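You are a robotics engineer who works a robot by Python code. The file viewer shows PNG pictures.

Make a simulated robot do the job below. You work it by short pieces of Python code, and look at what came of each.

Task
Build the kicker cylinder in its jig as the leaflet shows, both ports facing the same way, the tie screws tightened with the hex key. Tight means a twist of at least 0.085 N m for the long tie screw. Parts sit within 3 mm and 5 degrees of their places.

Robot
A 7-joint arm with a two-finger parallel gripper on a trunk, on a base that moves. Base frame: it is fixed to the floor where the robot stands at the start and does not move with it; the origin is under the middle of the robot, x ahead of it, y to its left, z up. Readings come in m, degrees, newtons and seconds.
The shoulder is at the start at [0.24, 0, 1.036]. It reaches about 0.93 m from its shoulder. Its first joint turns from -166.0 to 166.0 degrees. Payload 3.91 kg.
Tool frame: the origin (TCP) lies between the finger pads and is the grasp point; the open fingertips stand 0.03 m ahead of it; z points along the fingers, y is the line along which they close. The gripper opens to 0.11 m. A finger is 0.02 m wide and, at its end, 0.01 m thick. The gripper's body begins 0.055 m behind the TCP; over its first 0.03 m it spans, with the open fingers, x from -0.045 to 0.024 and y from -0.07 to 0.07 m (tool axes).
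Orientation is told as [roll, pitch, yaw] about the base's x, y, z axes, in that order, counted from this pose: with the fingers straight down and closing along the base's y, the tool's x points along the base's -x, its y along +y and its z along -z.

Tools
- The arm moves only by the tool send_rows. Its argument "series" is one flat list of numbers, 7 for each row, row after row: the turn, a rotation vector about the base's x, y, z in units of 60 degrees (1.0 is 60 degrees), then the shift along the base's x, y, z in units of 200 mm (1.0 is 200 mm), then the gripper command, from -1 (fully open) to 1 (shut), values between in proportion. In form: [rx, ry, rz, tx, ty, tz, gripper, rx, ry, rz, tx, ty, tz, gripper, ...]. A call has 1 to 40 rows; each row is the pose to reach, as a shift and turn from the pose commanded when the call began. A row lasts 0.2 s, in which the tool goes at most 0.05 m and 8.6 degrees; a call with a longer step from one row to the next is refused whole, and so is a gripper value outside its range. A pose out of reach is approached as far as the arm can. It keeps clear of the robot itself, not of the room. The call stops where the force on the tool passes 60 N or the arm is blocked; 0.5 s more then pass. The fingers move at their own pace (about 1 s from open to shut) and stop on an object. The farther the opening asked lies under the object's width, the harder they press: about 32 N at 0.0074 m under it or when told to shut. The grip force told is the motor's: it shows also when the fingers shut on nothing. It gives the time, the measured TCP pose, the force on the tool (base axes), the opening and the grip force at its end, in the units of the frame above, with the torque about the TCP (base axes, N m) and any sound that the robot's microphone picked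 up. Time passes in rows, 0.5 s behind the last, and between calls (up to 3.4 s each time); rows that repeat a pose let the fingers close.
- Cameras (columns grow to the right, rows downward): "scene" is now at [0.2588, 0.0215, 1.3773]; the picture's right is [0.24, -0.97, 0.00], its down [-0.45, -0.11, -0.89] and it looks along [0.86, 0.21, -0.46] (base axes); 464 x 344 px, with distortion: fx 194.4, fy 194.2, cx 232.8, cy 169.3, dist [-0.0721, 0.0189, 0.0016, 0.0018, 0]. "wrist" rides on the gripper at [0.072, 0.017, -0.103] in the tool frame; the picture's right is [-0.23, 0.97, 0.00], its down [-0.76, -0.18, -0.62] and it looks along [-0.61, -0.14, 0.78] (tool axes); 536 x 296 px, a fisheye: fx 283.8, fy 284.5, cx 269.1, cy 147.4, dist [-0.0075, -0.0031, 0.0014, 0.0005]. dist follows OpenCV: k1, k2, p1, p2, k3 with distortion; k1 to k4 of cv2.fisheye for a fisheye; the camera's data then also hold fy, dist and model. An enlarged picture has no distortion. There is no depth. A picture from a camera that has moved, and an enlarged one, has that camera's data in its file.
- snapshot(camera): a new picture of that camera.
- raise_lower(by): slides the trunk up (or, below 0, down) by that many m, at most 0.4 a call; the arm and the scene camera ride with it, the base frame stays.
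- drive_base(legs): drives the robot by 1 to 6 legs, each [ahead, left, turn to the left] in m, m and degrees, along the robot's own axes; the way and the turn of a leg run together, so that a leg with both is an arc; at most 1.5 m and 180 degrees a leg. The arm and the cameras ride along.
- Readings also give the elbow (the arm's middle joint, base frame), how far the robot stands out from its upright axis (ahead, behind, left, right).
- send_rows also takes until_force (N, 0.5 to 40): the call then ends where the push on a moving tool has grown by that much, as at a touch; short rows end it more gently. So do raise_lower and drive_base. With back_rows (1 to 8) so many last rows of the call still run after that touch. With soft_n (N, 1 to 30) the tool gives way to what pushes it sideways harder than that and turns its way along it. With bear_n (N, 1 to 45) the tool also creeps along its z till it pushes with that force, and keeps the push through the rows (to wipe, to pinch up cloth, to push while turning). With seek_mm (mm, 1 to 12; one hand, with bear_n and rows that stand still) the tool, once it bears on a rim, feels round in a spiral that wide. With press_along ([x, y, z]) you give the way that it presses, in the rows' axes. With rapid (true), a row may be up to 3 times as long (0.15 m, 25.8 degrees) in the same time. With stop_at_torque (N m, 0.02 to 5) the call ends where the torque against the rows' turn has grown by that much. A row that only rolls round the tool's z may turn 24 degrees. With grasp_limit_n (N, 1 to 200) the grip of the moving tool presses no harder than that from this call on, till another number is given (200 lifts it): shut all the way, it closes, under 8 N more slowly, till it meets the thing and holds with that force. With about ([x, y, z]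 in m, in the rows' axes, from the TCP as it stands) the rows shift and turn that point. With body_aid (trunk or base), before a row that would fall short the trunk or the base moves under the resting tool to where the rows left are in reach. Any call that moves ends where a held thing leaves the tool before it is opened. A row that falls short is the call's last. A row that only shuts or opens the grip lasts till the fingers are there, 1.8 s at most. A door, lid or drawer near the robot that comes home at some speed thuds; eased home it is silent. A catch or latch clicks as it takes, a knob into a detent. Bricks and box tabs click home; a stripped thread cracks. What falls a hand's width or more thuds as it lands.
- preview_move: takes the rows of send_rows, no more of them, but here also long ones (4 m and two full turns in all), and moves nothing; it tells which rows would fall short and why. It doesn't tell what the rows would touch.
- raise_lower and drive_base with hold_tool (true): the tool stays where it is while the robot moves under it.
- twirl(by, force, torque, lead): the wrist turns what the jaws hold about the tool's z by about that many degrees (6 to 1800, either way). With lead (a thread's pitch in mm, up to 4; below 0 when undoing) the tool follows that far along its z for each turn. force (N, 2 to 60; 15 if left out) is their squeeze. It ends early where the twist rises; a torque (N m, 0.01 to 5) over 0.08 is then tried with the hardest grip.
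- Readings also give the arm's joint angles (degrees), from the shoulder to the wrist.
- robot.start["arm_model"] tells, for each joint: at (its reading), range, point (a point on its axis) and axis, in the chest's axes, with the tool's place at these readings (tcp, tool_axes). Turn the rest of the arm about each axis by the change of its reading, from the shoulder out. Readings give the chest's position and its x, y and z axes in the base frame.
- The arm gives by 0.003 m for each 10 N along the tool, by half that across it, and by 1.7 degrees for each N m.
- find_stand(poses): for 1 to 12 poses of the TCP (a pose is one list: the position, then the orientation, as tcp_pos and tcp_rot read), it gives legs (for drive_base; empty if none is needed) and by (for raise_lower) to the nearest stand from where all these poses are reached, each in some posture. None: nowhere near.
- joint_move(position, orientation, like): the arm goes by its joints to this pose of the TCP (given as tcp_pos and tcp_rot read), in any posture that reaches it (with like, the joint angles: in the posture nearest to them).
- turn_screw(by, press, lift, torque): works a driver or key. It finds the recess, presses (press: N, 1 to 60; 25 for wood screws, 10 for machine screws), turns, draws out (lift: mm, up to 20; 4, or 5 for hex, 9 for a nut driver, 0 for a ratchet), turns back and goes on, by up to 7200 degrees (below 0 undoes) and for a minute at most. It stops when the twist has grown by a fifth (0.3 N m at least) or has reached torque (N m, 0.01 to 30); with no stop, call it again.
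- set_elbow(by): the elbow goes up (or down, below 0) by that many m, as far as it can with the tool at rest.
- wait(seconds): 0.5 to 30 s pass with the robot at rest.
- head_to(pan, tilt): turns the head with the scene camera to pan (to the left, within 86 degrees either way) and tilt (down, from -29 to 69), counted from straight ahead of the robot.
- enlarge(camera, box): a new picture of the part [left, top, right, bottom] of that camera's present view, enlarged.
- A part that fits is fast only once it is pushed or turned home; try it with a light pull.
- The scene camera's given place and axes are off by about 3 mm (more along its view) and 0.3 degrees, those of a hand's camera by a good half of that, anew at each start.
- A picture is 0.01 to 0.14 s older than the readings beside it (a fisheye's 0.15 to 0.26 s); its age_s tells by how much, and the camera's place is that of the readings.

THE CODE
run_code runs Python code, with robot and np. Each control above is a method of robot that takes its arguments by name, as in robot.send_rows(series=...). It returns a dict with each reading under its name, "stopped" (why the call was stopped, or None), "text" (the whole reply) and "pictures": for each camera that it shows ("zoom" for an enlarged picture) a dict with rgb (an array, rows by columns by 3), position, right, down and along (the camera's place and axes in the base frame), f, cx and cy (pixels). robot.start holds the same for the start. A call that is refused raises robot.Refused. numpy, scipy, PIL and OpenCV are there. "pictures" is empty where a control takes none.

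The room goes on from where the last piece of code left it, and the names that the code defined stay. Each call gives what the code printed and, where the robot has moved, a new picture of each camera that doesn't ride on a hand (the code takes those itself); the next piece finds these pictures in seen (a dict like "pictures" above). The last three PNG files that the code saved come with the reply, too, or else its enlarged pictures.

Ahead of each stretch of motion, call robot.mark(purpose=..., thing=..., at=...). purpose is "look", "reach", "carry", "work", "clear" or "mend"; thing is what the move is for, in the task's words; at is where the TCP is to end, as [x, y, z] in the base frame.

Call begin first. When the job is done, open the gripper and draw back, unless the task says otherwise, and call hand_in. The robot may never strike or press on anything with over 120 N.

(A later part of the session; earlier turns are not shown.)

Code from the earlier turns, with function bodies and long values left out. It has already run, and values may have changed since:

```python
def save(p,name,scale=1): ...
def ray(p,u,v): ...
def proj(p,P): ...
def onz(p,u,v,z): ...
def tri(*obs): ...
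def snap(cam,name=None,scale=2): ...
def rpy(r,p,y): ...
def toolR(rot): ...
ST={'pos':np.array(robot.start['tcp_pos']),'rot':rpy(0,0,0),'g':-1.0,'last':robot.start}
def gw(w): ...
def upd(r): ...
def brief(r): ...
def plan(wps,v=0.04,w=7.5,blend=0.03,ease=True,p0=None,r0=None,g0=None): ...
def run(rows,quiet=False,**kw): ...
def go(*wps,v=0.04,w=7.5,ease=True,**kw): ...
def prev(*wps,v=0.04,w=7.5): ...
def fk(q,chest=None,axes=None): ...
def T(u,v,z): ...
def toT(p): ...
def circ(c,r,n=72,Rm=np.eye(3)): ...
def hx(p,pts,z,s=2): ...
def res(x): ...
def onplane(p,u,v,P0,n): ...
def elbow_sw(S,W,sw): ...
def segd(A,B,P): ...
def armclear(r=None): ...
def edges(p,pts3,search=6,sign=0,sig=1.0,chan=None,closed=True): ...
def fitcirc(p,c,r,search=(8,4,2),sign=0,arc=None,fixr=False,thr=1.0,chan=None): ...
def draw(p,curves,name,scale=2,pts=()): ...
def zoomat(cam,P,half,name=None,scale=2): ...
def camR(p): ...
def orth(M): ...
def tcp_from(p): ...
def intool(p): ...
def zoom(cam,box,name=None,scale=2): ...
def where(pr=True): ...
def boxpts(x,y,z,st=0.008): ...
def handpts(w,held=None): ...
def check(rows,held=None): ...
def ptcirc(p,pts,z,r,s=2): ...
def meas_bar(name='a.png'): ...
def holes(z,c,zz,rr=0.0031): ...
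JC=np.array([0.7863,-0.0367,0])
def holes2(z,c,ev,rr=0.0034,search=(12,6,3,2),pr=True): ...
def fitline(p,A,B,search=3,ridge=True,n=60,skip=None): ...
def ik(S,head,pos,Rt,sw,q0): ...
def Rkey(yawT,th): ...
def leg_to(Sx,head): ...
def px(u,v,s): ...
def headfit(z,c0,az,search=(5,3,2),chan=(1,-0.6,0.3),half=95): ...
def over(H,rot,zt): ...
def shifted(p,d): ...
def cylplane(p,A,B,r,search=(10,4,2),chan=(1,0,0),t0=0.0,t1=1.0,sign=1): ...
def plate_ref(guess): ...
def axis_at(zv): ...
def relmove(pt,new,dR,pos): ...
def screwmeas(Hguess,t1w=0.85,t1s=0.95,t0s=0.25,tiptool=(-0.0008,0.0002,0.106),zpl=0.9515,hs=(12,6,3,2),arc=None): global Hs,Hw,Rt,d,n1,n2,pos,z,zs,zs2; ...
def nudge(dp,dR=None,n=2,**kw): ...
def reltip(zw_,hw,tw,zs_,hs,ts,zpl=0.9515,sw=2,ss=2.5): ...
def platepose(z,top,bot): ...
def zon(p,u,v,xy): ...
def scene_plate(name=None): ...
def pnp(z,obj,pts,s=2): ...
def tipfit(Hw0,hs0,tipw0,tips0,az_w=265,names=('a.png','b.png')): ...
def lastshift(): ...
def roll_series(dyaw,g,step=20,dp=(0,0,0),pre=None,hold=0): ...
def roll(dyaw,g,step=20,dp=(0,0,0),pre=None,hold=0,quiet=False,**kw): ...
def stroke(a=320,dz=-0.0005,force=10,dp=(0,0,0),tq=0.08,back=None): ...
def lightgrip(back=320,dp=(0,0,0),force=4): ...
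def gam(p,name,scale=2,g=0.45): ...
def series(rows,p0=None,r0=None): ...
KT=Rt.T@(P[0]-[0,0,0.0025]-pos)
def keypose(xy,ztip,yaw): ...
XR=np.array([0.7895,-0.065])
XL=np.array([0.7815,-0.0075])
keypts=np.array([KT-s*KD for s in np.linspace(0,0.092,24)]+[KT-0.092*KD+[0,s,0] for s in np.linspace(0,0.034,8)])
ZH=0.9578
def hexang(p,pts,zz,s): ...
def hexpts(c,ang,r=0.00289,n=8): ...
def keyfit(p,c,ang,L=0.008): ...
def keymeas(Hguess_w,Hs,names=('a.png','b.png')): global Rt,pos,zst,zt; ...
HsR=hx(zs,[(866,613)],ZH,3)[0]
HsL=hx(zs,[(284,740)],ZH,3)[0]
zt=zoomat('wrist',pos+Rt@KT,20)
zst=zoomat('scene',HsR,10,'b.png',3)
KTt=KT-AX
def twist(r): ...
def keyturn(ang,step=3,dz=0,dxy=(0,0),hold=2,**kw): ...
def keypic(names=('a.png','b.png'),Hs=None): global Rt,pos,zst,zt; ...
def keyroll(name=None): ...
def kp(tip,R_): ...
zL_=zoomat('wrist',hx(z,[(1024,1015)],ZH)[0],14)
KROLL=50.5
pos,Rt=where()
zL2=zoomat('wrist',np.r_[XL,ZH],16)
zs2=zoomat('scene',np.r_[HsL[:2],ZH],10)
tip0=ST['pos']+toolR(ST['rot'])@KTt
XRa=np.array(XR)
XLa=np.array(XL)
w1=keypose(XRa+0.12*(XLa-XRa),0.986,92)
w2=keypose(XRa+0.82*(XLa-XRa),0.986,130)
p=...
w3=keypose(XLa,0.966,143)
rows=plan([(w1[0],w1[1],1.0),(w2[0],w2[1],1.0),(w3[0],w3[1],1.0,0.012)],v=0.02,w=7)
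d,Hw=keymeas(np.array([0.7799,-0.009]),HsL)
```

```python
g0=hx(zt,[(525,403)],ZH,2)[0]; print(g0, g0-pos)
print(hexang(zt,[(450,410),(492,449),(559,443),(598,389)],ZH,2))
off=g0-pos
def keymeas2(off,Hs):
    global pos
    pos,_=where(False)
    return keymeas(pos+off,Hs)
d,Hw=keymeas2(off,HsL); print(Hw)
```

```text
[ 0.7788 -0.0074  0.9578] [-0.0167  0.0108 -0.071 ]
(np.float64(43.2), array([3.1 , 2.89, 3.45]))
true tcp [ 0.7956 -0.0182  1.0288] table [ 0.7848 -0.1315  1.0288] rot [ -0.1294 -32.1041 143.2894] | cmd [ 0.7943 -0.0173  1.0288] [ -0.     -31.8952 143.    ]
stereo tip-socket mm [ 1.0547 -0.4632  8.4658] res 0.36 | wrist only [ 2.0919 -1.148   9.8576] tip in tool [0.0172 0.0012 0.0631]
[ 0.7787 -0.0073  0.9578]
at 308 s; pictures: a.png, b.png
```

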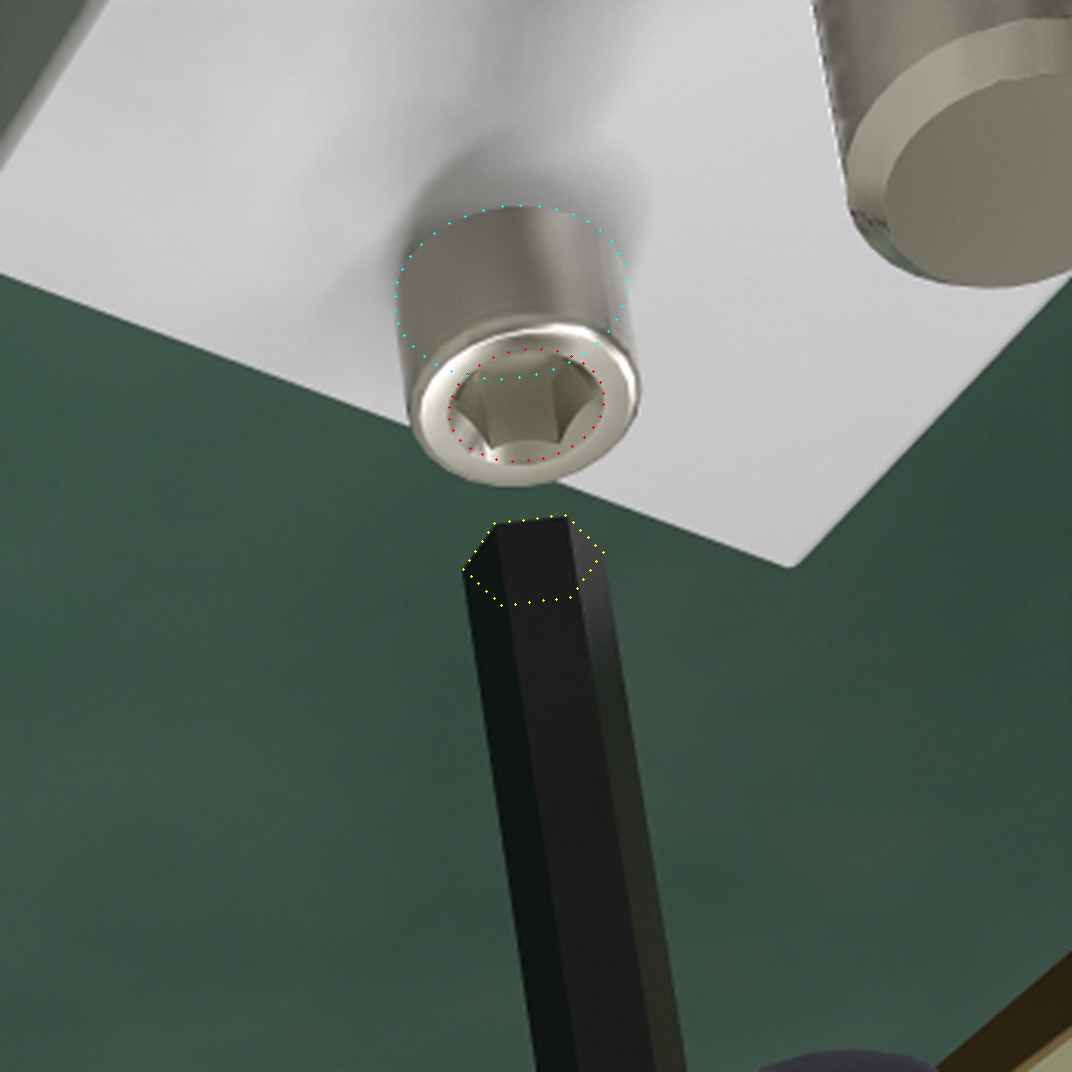

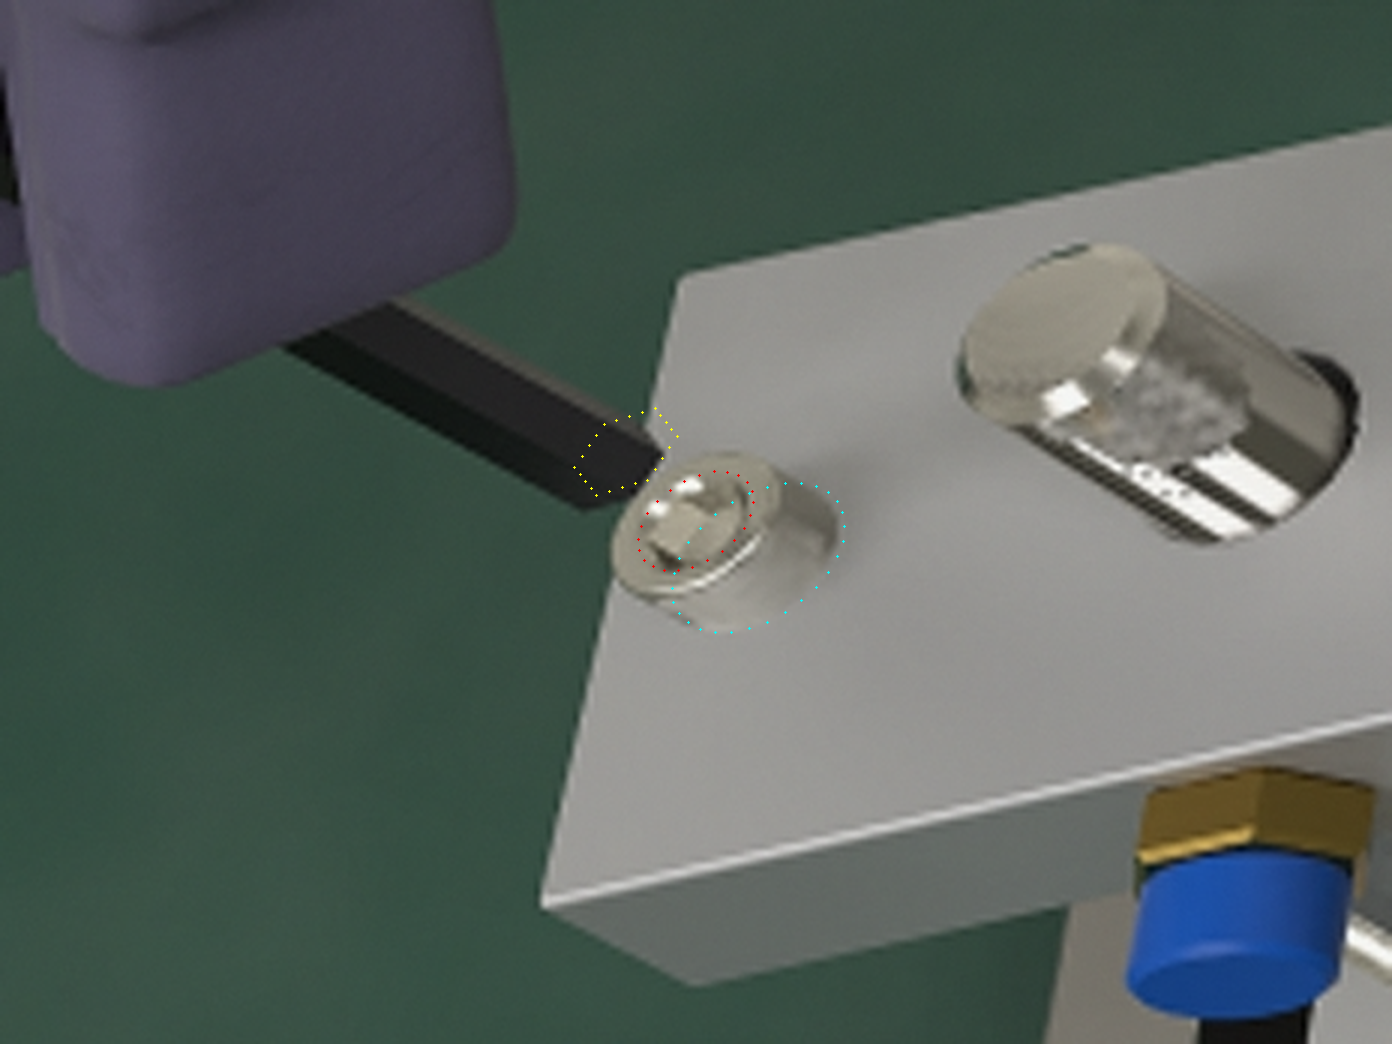

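```python
def keymeas3(Hguess_w,Hs,dguess,names=('a.png','b.png')):
    global pos,Rt,zt,zst
    pos,Rt=where(); tip=pos+Rt@KT; ang=np.degrees(np.arctan2(Rt[1,1],Rt[0,1]))+KROLL
    zt=zoomat('wrist',tip,20); zst=zoomat('scene',Hs,10)
    az=np.degrees(np.arctan2(*(zt['position']-tip)[1::-1]))
    Hb=fitcirc(zt,np.r_[Hguess_w[:2],ZH-0.006],0.005,sign=-1,search=(14,6,3,2),arc=(az-85,az+85),fixr=True,chan=(0,0,1))[0]; Hw=Hb+[0,0,0.006]
    tw=keyfit(zt,tip,ang); ts=keyfit(zst,Hs+np.array(dguess)*1e-3,ang)
    X,e=tri((zt,*proj(zt,tw)[0]),(shifted(zst,Hw-Hs),*proj(zst,ts)[0]))
    print('stereo tip-socket mm',(X-Hw)*1000,'res %.2f'%(e[0]*1000),'| wrist only',(tw-Hw)*1000,'tip in tool',Rt.T@(X-pos))
    draw(zt,[circ(Hw,0.0033,30),hexpts(tw,ang,n=5),circ(Hb,0.005,40)],names[0]); draw(zst,[circ(Hs,0.0033,24),hexpts(ts,ang,n=4),circ(Hs-[0,0,.006],0.005,30)],names[1],3)
    return X-Hw,Hw
HsL2=hx(zst,[(696,522)],ZH,3)[0]; print(HsL2)
d,Hw=keymeas3(Hw,HsL,[0.3,0,9.5]); print(Hw)
```

```text
[ 0.7828 -0.0081  0.9578]
true tcp [ 0.7956 -0.0182  1.0288] table [ 0.7848 -0.1315  1.0288] rot [ -0.1294 -32.1041 143.2894] | cmd [ 0.7943 -0.0173  1.0288] [ -0.     -31.8952 143.    ]
stereo tip-socket mm [0.256  0.381  7.6424] res 0.24 | wrist only [ 2.0835 -1.1544  9.8576] tip in tool [0.0166 0.001  0.0644]
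[ 0.7787 -0.0073  0.9578]
at 308 s; pictures: a.png, b.png
```

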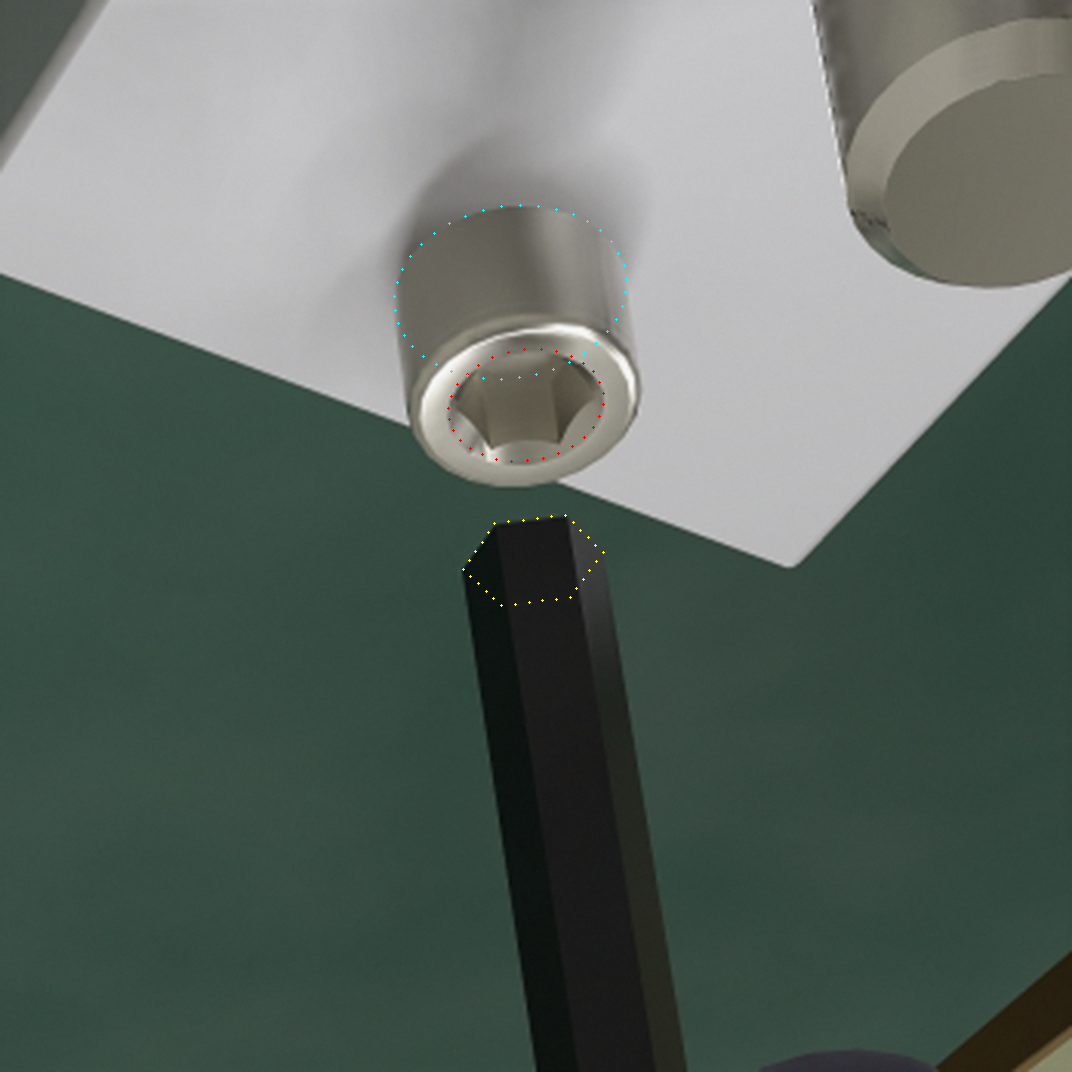

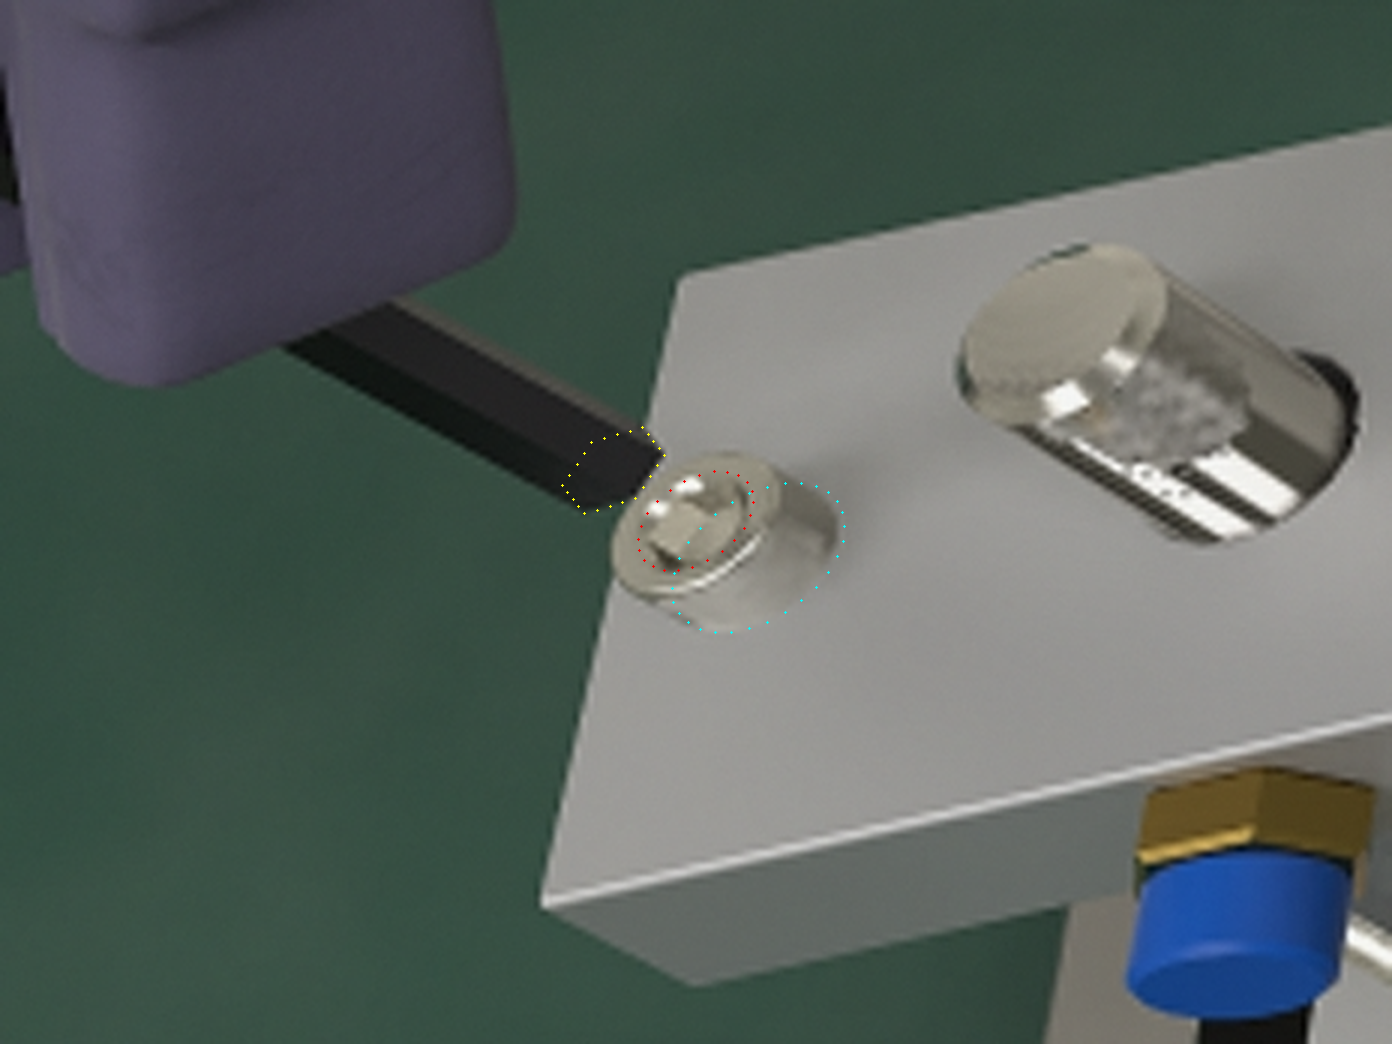

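```python
robot.mark(purpose='work',thing='left tie screw with the hex key',at=[float(x) for x in ST['pos']+[0,0,-0.0115]])
r=nudge([-0.0004,-0.0002,-0.0062],n=3)
d,Hw=keymeas3(Hw,HsL,[0,0,2.0]); print(Hw)
```

```text
stopped: None | time_s=308.8 tcp_pos=[0.7935, -0.0173, 1.022] tcp_rot=[-0.1, -32.0, 143.1] wrist_force=[0.8, -0.3, -0.8] ft_torque=[0.03, 0.03, 0.01] gripper_width=0.0044 grasp_force=31.7 joint angles=[-75.9, 107.6, 98.5, 109.7, 89.1, 105.7, 24.6] elbow=[0.5297, -0.0395, 1.2717]
   extra: {"joints allow a turn about the tool's z of": [140.0, -190.0], 'stops so far': 1}
true tcp [ 0.7955 -0.0163  1.0214] table [ 0.785  -0.1296  1.0214] rot [ -0.0489 -31.994  143.1199] | cmd [ 0.7939 -0.0175  1.0226] [ -0.     -31.8952 143.    ]
stereo tip-socket mm [-0.3867 -0.4515  2.137 ] res 0.02 | wrist only [-0.2063 -0.632   2.3839] tip in tool [0.0174 0.0011 0.0615]
[ 0.781  -0.006   0.9578]
at 309 s; pictures: scene, a.png, b.png
```

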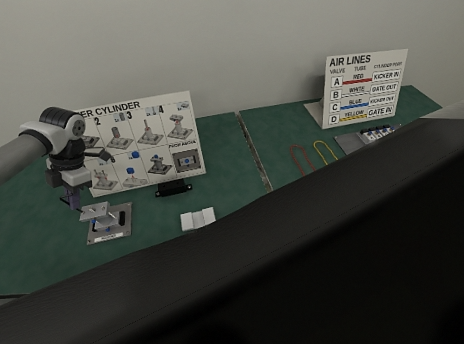

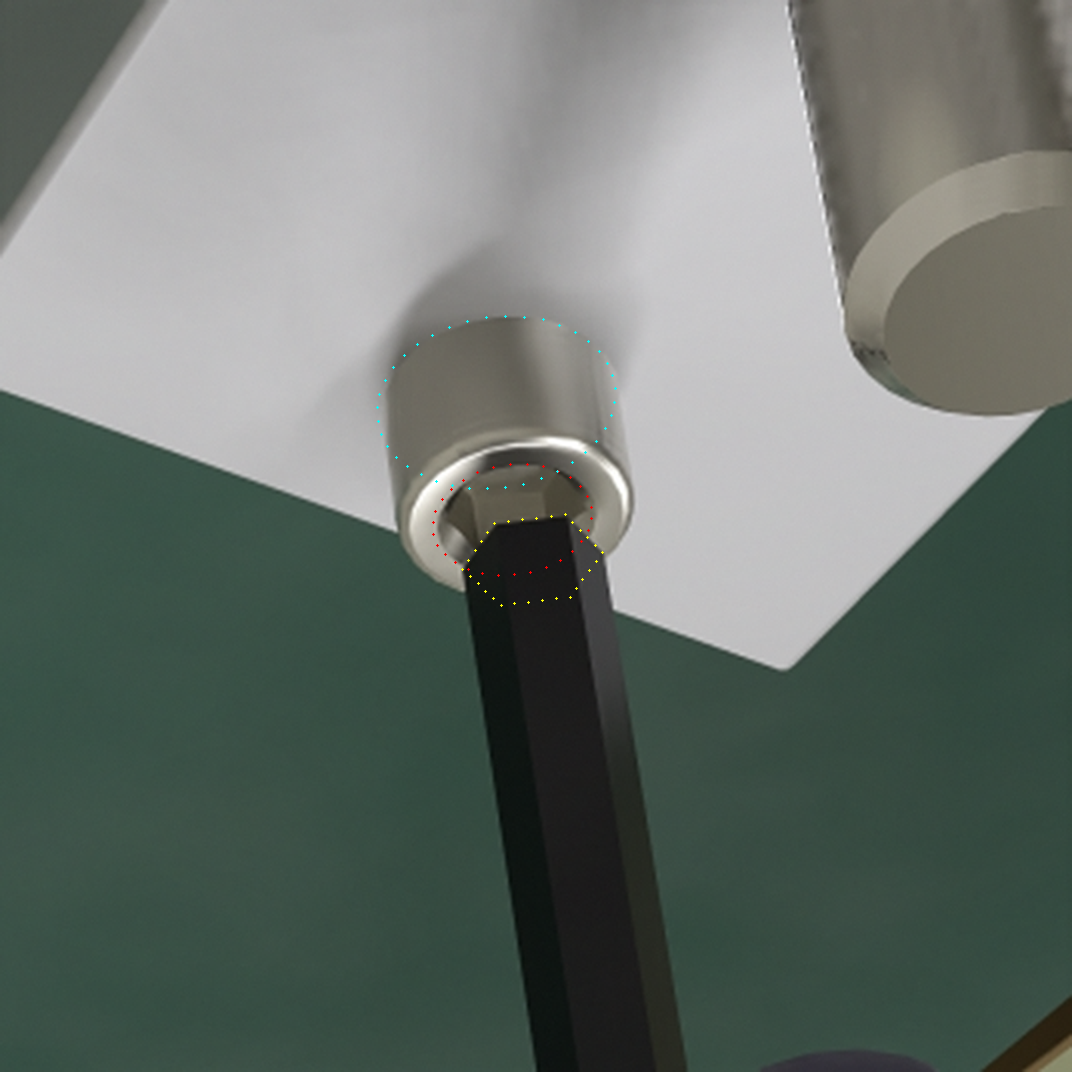

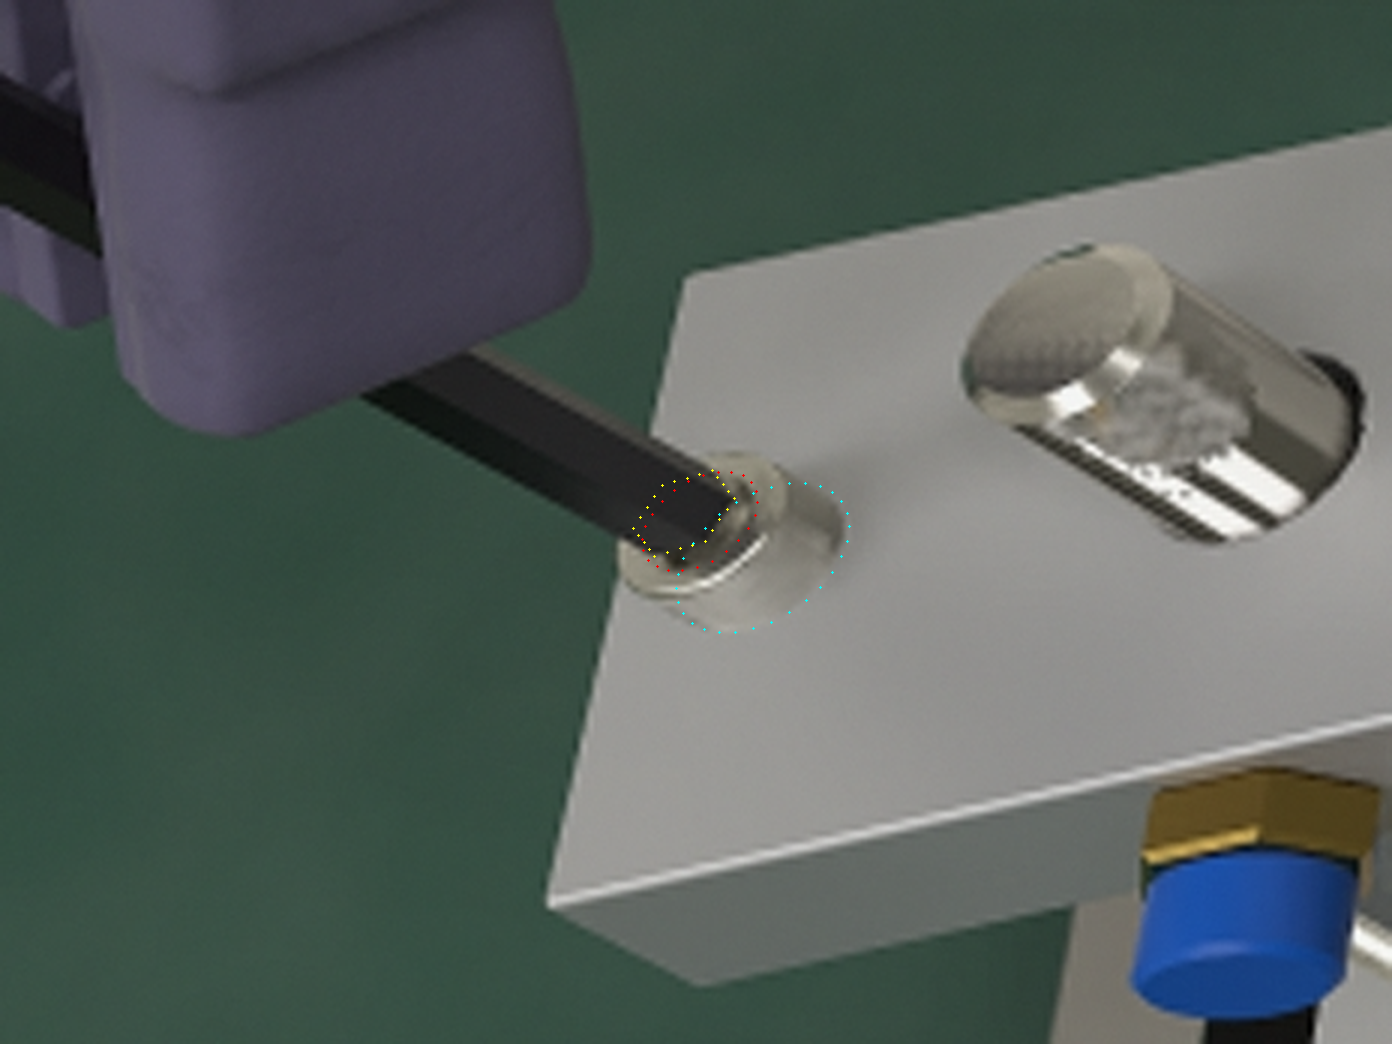

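```python
p0=ST['pos'].copy(); r0=ST['rot']
rows=[(p0+[0.0003,0.0003,-0.001*k],r0,1.0) for k in range(1,9)]
r=run(rows,until_force=5)
print('twist',twist(r))
keypic(Hs=HsL)
```

```text
stopped: stopped in row 8: the force on the tool changed by as much as was asked; the commanded pose now lies on the row's line, as far along as the tool got | time_s=311.1 tcp_pos=[0.7936, -0.0169, 1.017] tcp_rot=[-0.1, -32.0, 143.1] wrist_force=[0.3, -0.4, 1.5] ft_torque=[0.0, -0.03, 0.02] gripper_width=0.0044 grasp_force=32.0 joint angles=[-75.7, 107.2, 99.0, 109.7, 89.5, 105.3, 24.4] elbow=[0.5266, -0.0398, 1.2705]
   extra: {"joints allow a turn about the tool's z of": [140.0, -190.0], 'stops so far': 1, 'stopped in row 8': "the force on the tool changed by as much as was asked; the commanded pose now lies on the row's line, as far along as the tool got"}
twist 0.017832412947817556
true tcp [ 0.7942 -0.0173  1.016 ] table [ 0.7836 -0.1304  1.016 ] rot [ -0.0157 -32.1021 143.2035] | cmd [ 0.7936 -0.0169  1.017 ] [ -0.1 -32.  143.1]
at 311 s; pictures: scene, a.png, b.png
```

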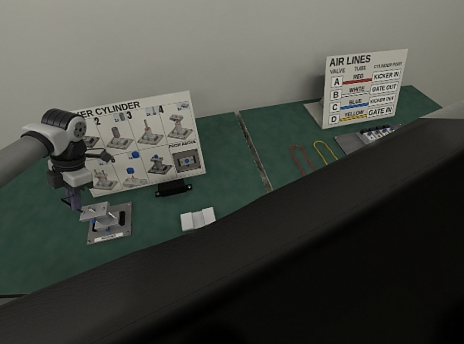

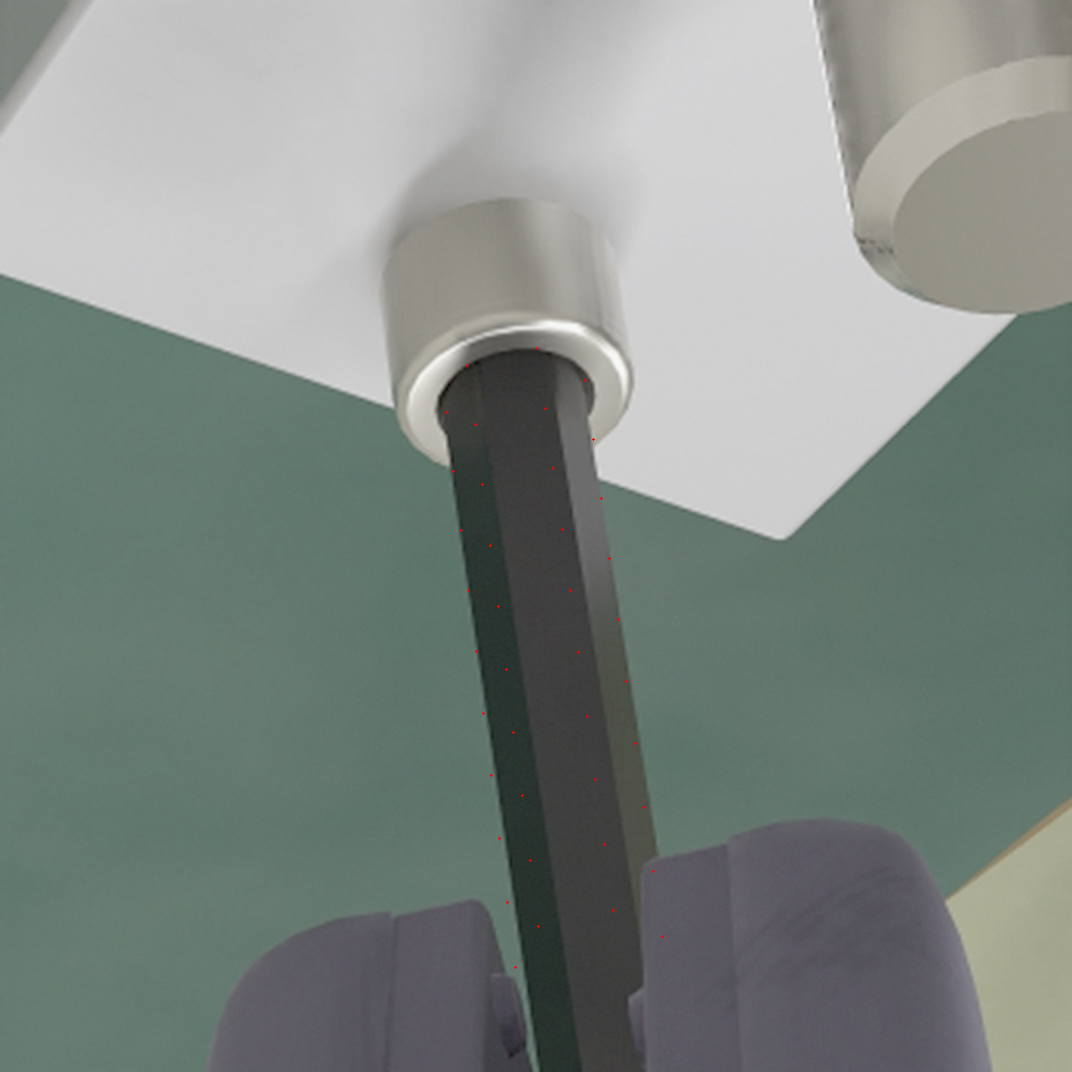

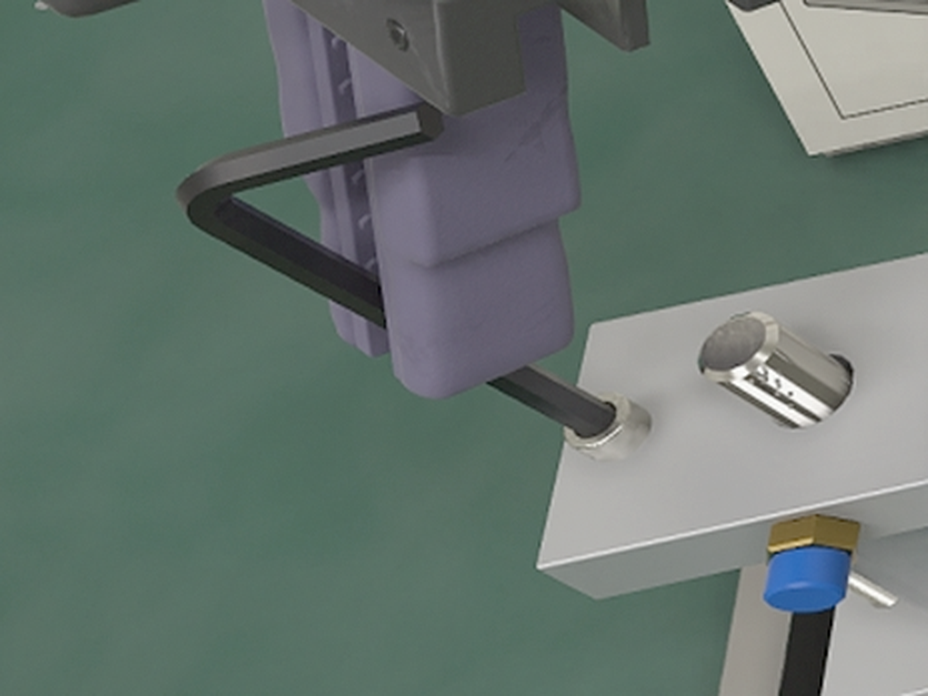

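```python
r=keyturn(12,step=2,dz=-0.0002,hold=2,stop_at_torque=0.16)
print(r.get('mean force'))
keypic(Hs=HsL)
```

```text
stopped: None | time_s=312.8 tcp_pos=[0.7906, -0.0197, 1.0175] tcp_rot=[-0.1, -31.7, 131.1] wrist_force=[2.1, -0.6, -0.9] ft_torque=[-0.07, -0.12, 0.02] gripper_width=0.0044 grasp_force=32.0 joint angles=[-78.3, 108.3, 98.2, 115.1, 93.8, 101.8, 33.1] elbow=[0.5148, -0.0424, 1.2765]
   extra: {'mean force': [2.2, -1.1, -0.26], "joints allow a turn about the tool's z of": [130.0, -200.0], 'stops so far': 1}
twist about key 0.035
[2.2, -1.1, -0.26]
true tcp [ 0.794  -0.0198  1.0163] table [ 0.783  -0.1329  1.0163] rot [  0.0649 -31.7102 130.9978] | cmd [ 0.7913 -0.0194  1.0168] [ -0.1 -32.  131.1]
at 313 s; pictures: scene, a.png, b.png
```

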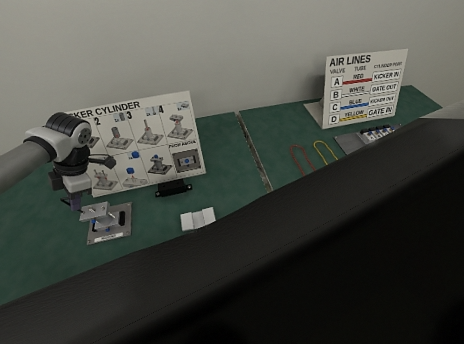

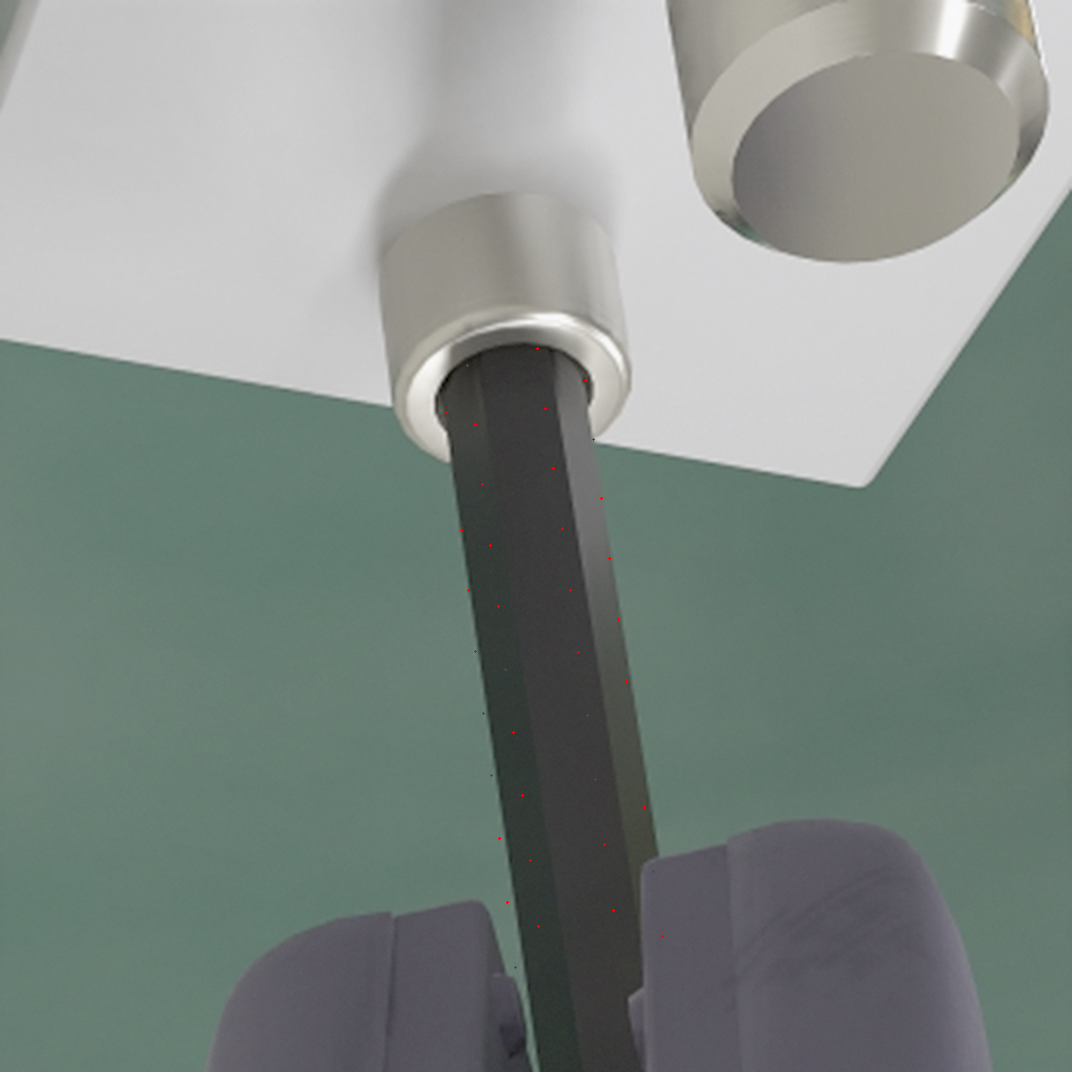

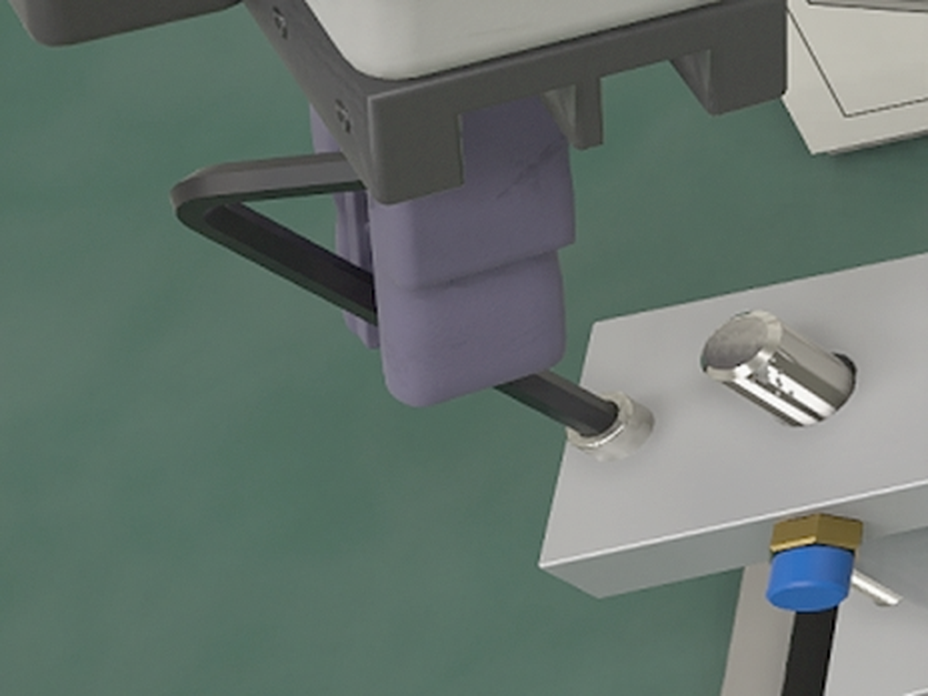

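```python
r=keyturn(8,step=2,dz=-0.0002,dxy=(0.0004,-0.0002),hold=2,stop_at_torque=0.13)
for k in range(4):
    if twist(r)>0.14 or r['stopped']: break
    F=np.array(r.get('mean force',r['wrist_force']))
    r=keyturn(5,step=1.7,dxy=np.clip(F[:2]*0.00015,-0.0004,0.0004),hold=2,stop_at_torque=0.10)
keypic(Hs=HsL)
```

```text
stopped: None | time_s=314.1 tcp_pos=[0.7892, -0.0214, 1.0178] tcp_rot=[0.0, -31.8, 123.0] wrist_force=[0.5, 0.1, -3.5] ft_torque=[-0.07, -0.02, 0.05] gripper_width=0.0044 grasp_force=31.9 joint angles=[-80.1, 108.9, 97.8, 118.4, 96.6, 99.3, 38.9] elbow=[0.5026, -0.0442, 1.2815]
   extra: {'mean force': [0.35, -0.51, -3.26], "joints allow a turn about the tool's z of": [130.0, -210.0], 'stops so far': 1}
twist about key 0.050
stopped: None | time_s=315.8 tcp_pos=[0.7878, -0.0218, 1.0163] tcp_rot=[0.1, -31.8, 117.9] wrist_force=[-2.8, -0.6, 1.7] ft_torque=[0.01, 0.16, 0.05] gripper_width=0.0044 grasp_force=32.1 joint angles=[-81.4, 109.2, 97.6, 120.5, 98.5, 97.5, 42.8] elbow=[0.497, -0.0451, 1.2835]
   extra: {'mean force': [-0.81, -0.19, -0.01], "joints allow a turn about the tool's z of": [130.0, -220.0], 'stops so far': 1}
twist about key 0.037
stopped: None | time_s=316.9 tcp_pos=[0.7878, -0.0221, 1.0174] tcp_rot=[0.0, -31.9, 113.2] wrist_force=[-0.9, 0.6, 2.9] ft_torque=[0.06, 0.04, 0.02] gripper_width=0.0044 grasp_force=31.7 joint angles=[-82.7, 109.6, 97.3, 122.4, 100.3, 95.6, 46.3] elbow=[0.487, -0.0436, 1.2867]
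   extra: {'mean force': [-0.59, 0.48, 2.58], "joints allow a turn about the tool's z of": [100.0, -220.0], 'stops so far': 1}
twist about key 0.014
stopped: None | time_s=318.0 tcp_pos=[0.7855, -0.0231, 1.0173] tcp_rot=[-0.3, -32.2, 108.0] wrist_force=[-1.3, 0.2, 3.6] ft_torque=[0.09, 0.07, 0.01] gripper_width=0.0044 grasp_force=31.7 joint angles=[-84.3, 109.9, 97.1, 124.7, 102.4, 93.4, 50.1] elbow=[0.4806, -0.0477, 1.2903]
   extra: {'mean force': [-0.23, 0.6, 3.24], "joints allow a turn about the tool's z of": [60.0, -230.0], 'stops so far': 1}
twist about key 0.009
stopped: None | time_s=319.1 tcp_pos=[0.785, -0.0228, 1.0186] tcp_rot=[0.1, -32.0, 103.0] wrist_force=[-0.5, -0.3, -0.7] ft_torque=[0.01, 0.07, 0.04] gripper_width=0.0044 grasp_force=32.3 joint angles=[-85.9, 110.1, 96.6, 126.3, 103.8, 91.3, 54.3] elbow=[0.4707, -0.0486, 1.2892]
   extra: {'mean force': [-0.01, -0.15, 0.21], "joints allow a turn about the tool's z of": [50.0, -230.0], 'stops so far': 1}
twist about key 0.039
true tcp [ 0.7858 -0.0227  1.0181] table [ 0.7746 -0.1345  1.0181] rot [  0.0516 -31.9762 103.1112] | cmd [ 0.7844 -0.023   1.0165] [ -0.1 -32.  103.1]
at 319 s; pictures: scene, a.png, b.png
```

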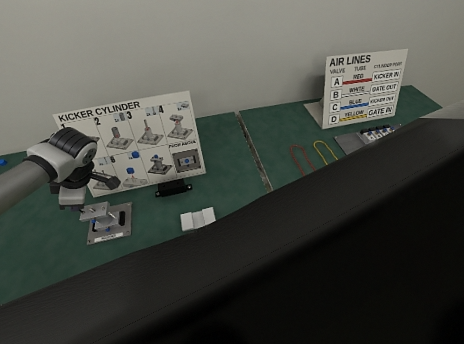

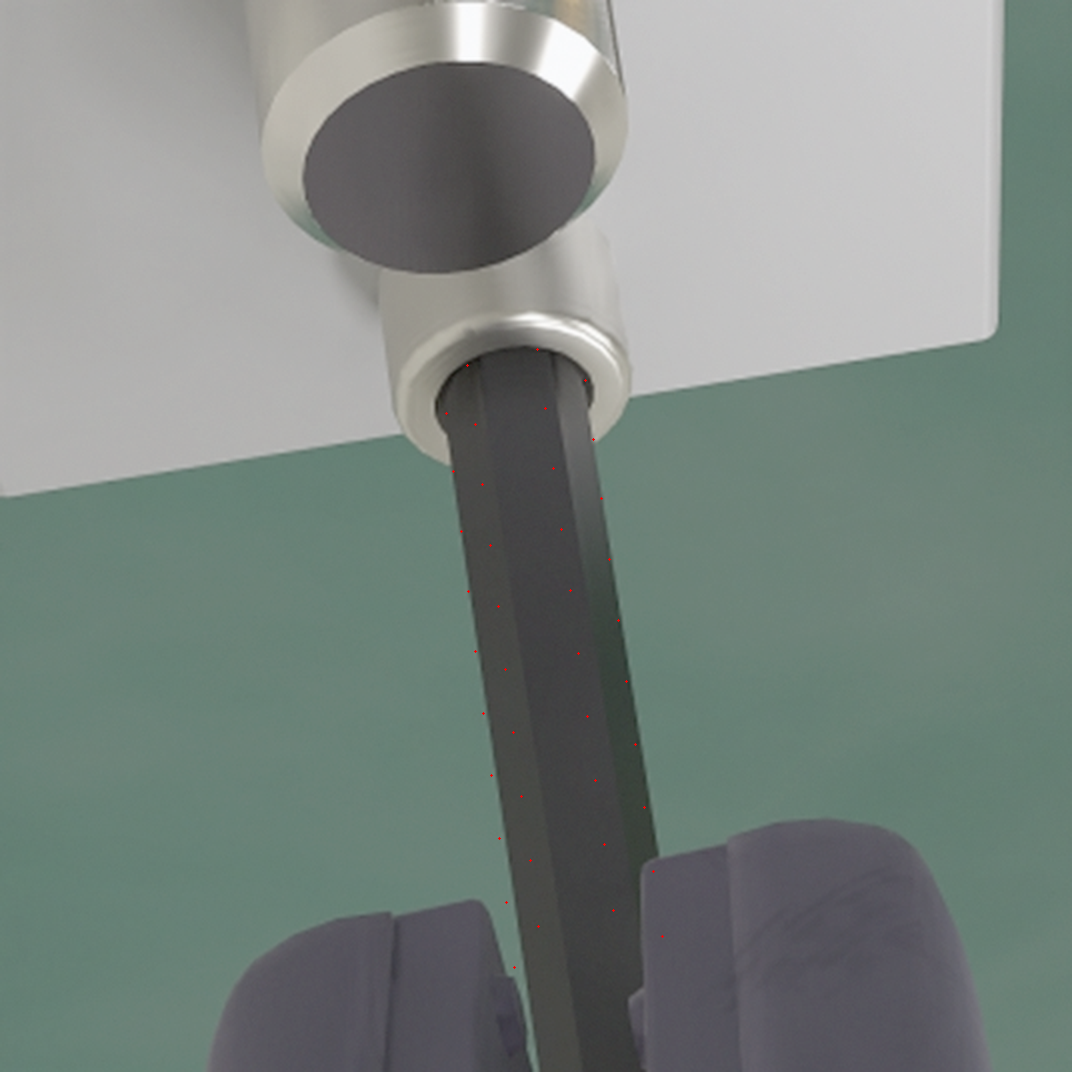

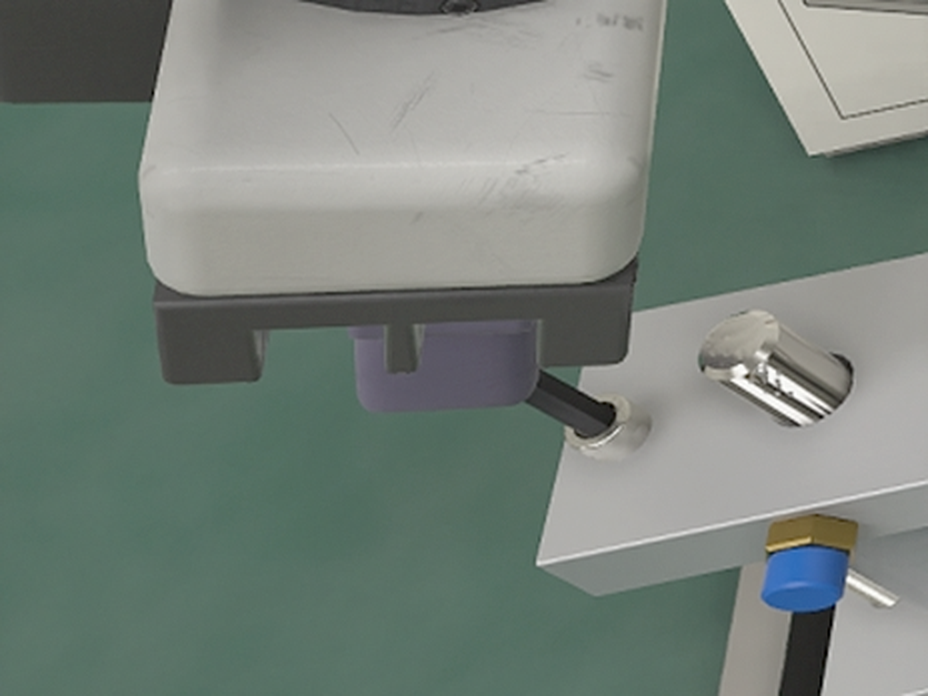

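```python
tip=ST['pos']+toolR(ST['rot'])@KTt
test=[(kp(tip,rpy(0,0,-a)*ST['rot']),rpy(0,0,-a)*ST['rot'],1.0) for a in range(5,61,5)]
check(test); print(robot.preview_move(series=series(test))['text'])
r=keyturn(30,step=2,hold=2,stop_at_torque=0.09)
keypic(Hs=HsL)
```

```text
12 rows; clearances {'leaflet': 0.14, 'assy': 0.013, 'block': 0.163}
every row is in reach
stopped: None | time_s=322.6 tcp_pos=[0.7777, -0.0228, 1.0176] tcp_rot=[0.0, -32.1, 73.1] wrist_force=[0.5, 0.5, 2.8] ft_torque=[0.1, -0.02, 0.07] gripper_width=0.0044 grasp_force=31.6 joint angles=[-97.9, 109.1, 94.1, 134.4, 112.0, 75.8, 82.2] elbow=[0.4032, -0.0662, 1.284]
   extra: {'mean force': [0.56, 0.25, 2.58], "joints allow a turn about the tool's z of": [20.0, -280.0], 'stops so far': 1}
twist about key 0.078
true tcp [ 0.7766 -0.0233  1.0153] table [ 0.7653 -0.1339  1.0153] rot [  0.0271 -32.1248  73.0262] | cmd [ 0.776  -0.0226  1.0164] [ -0.1 -32.   73.1]
at 323 s; pictures: scene, a.png, b.png
```

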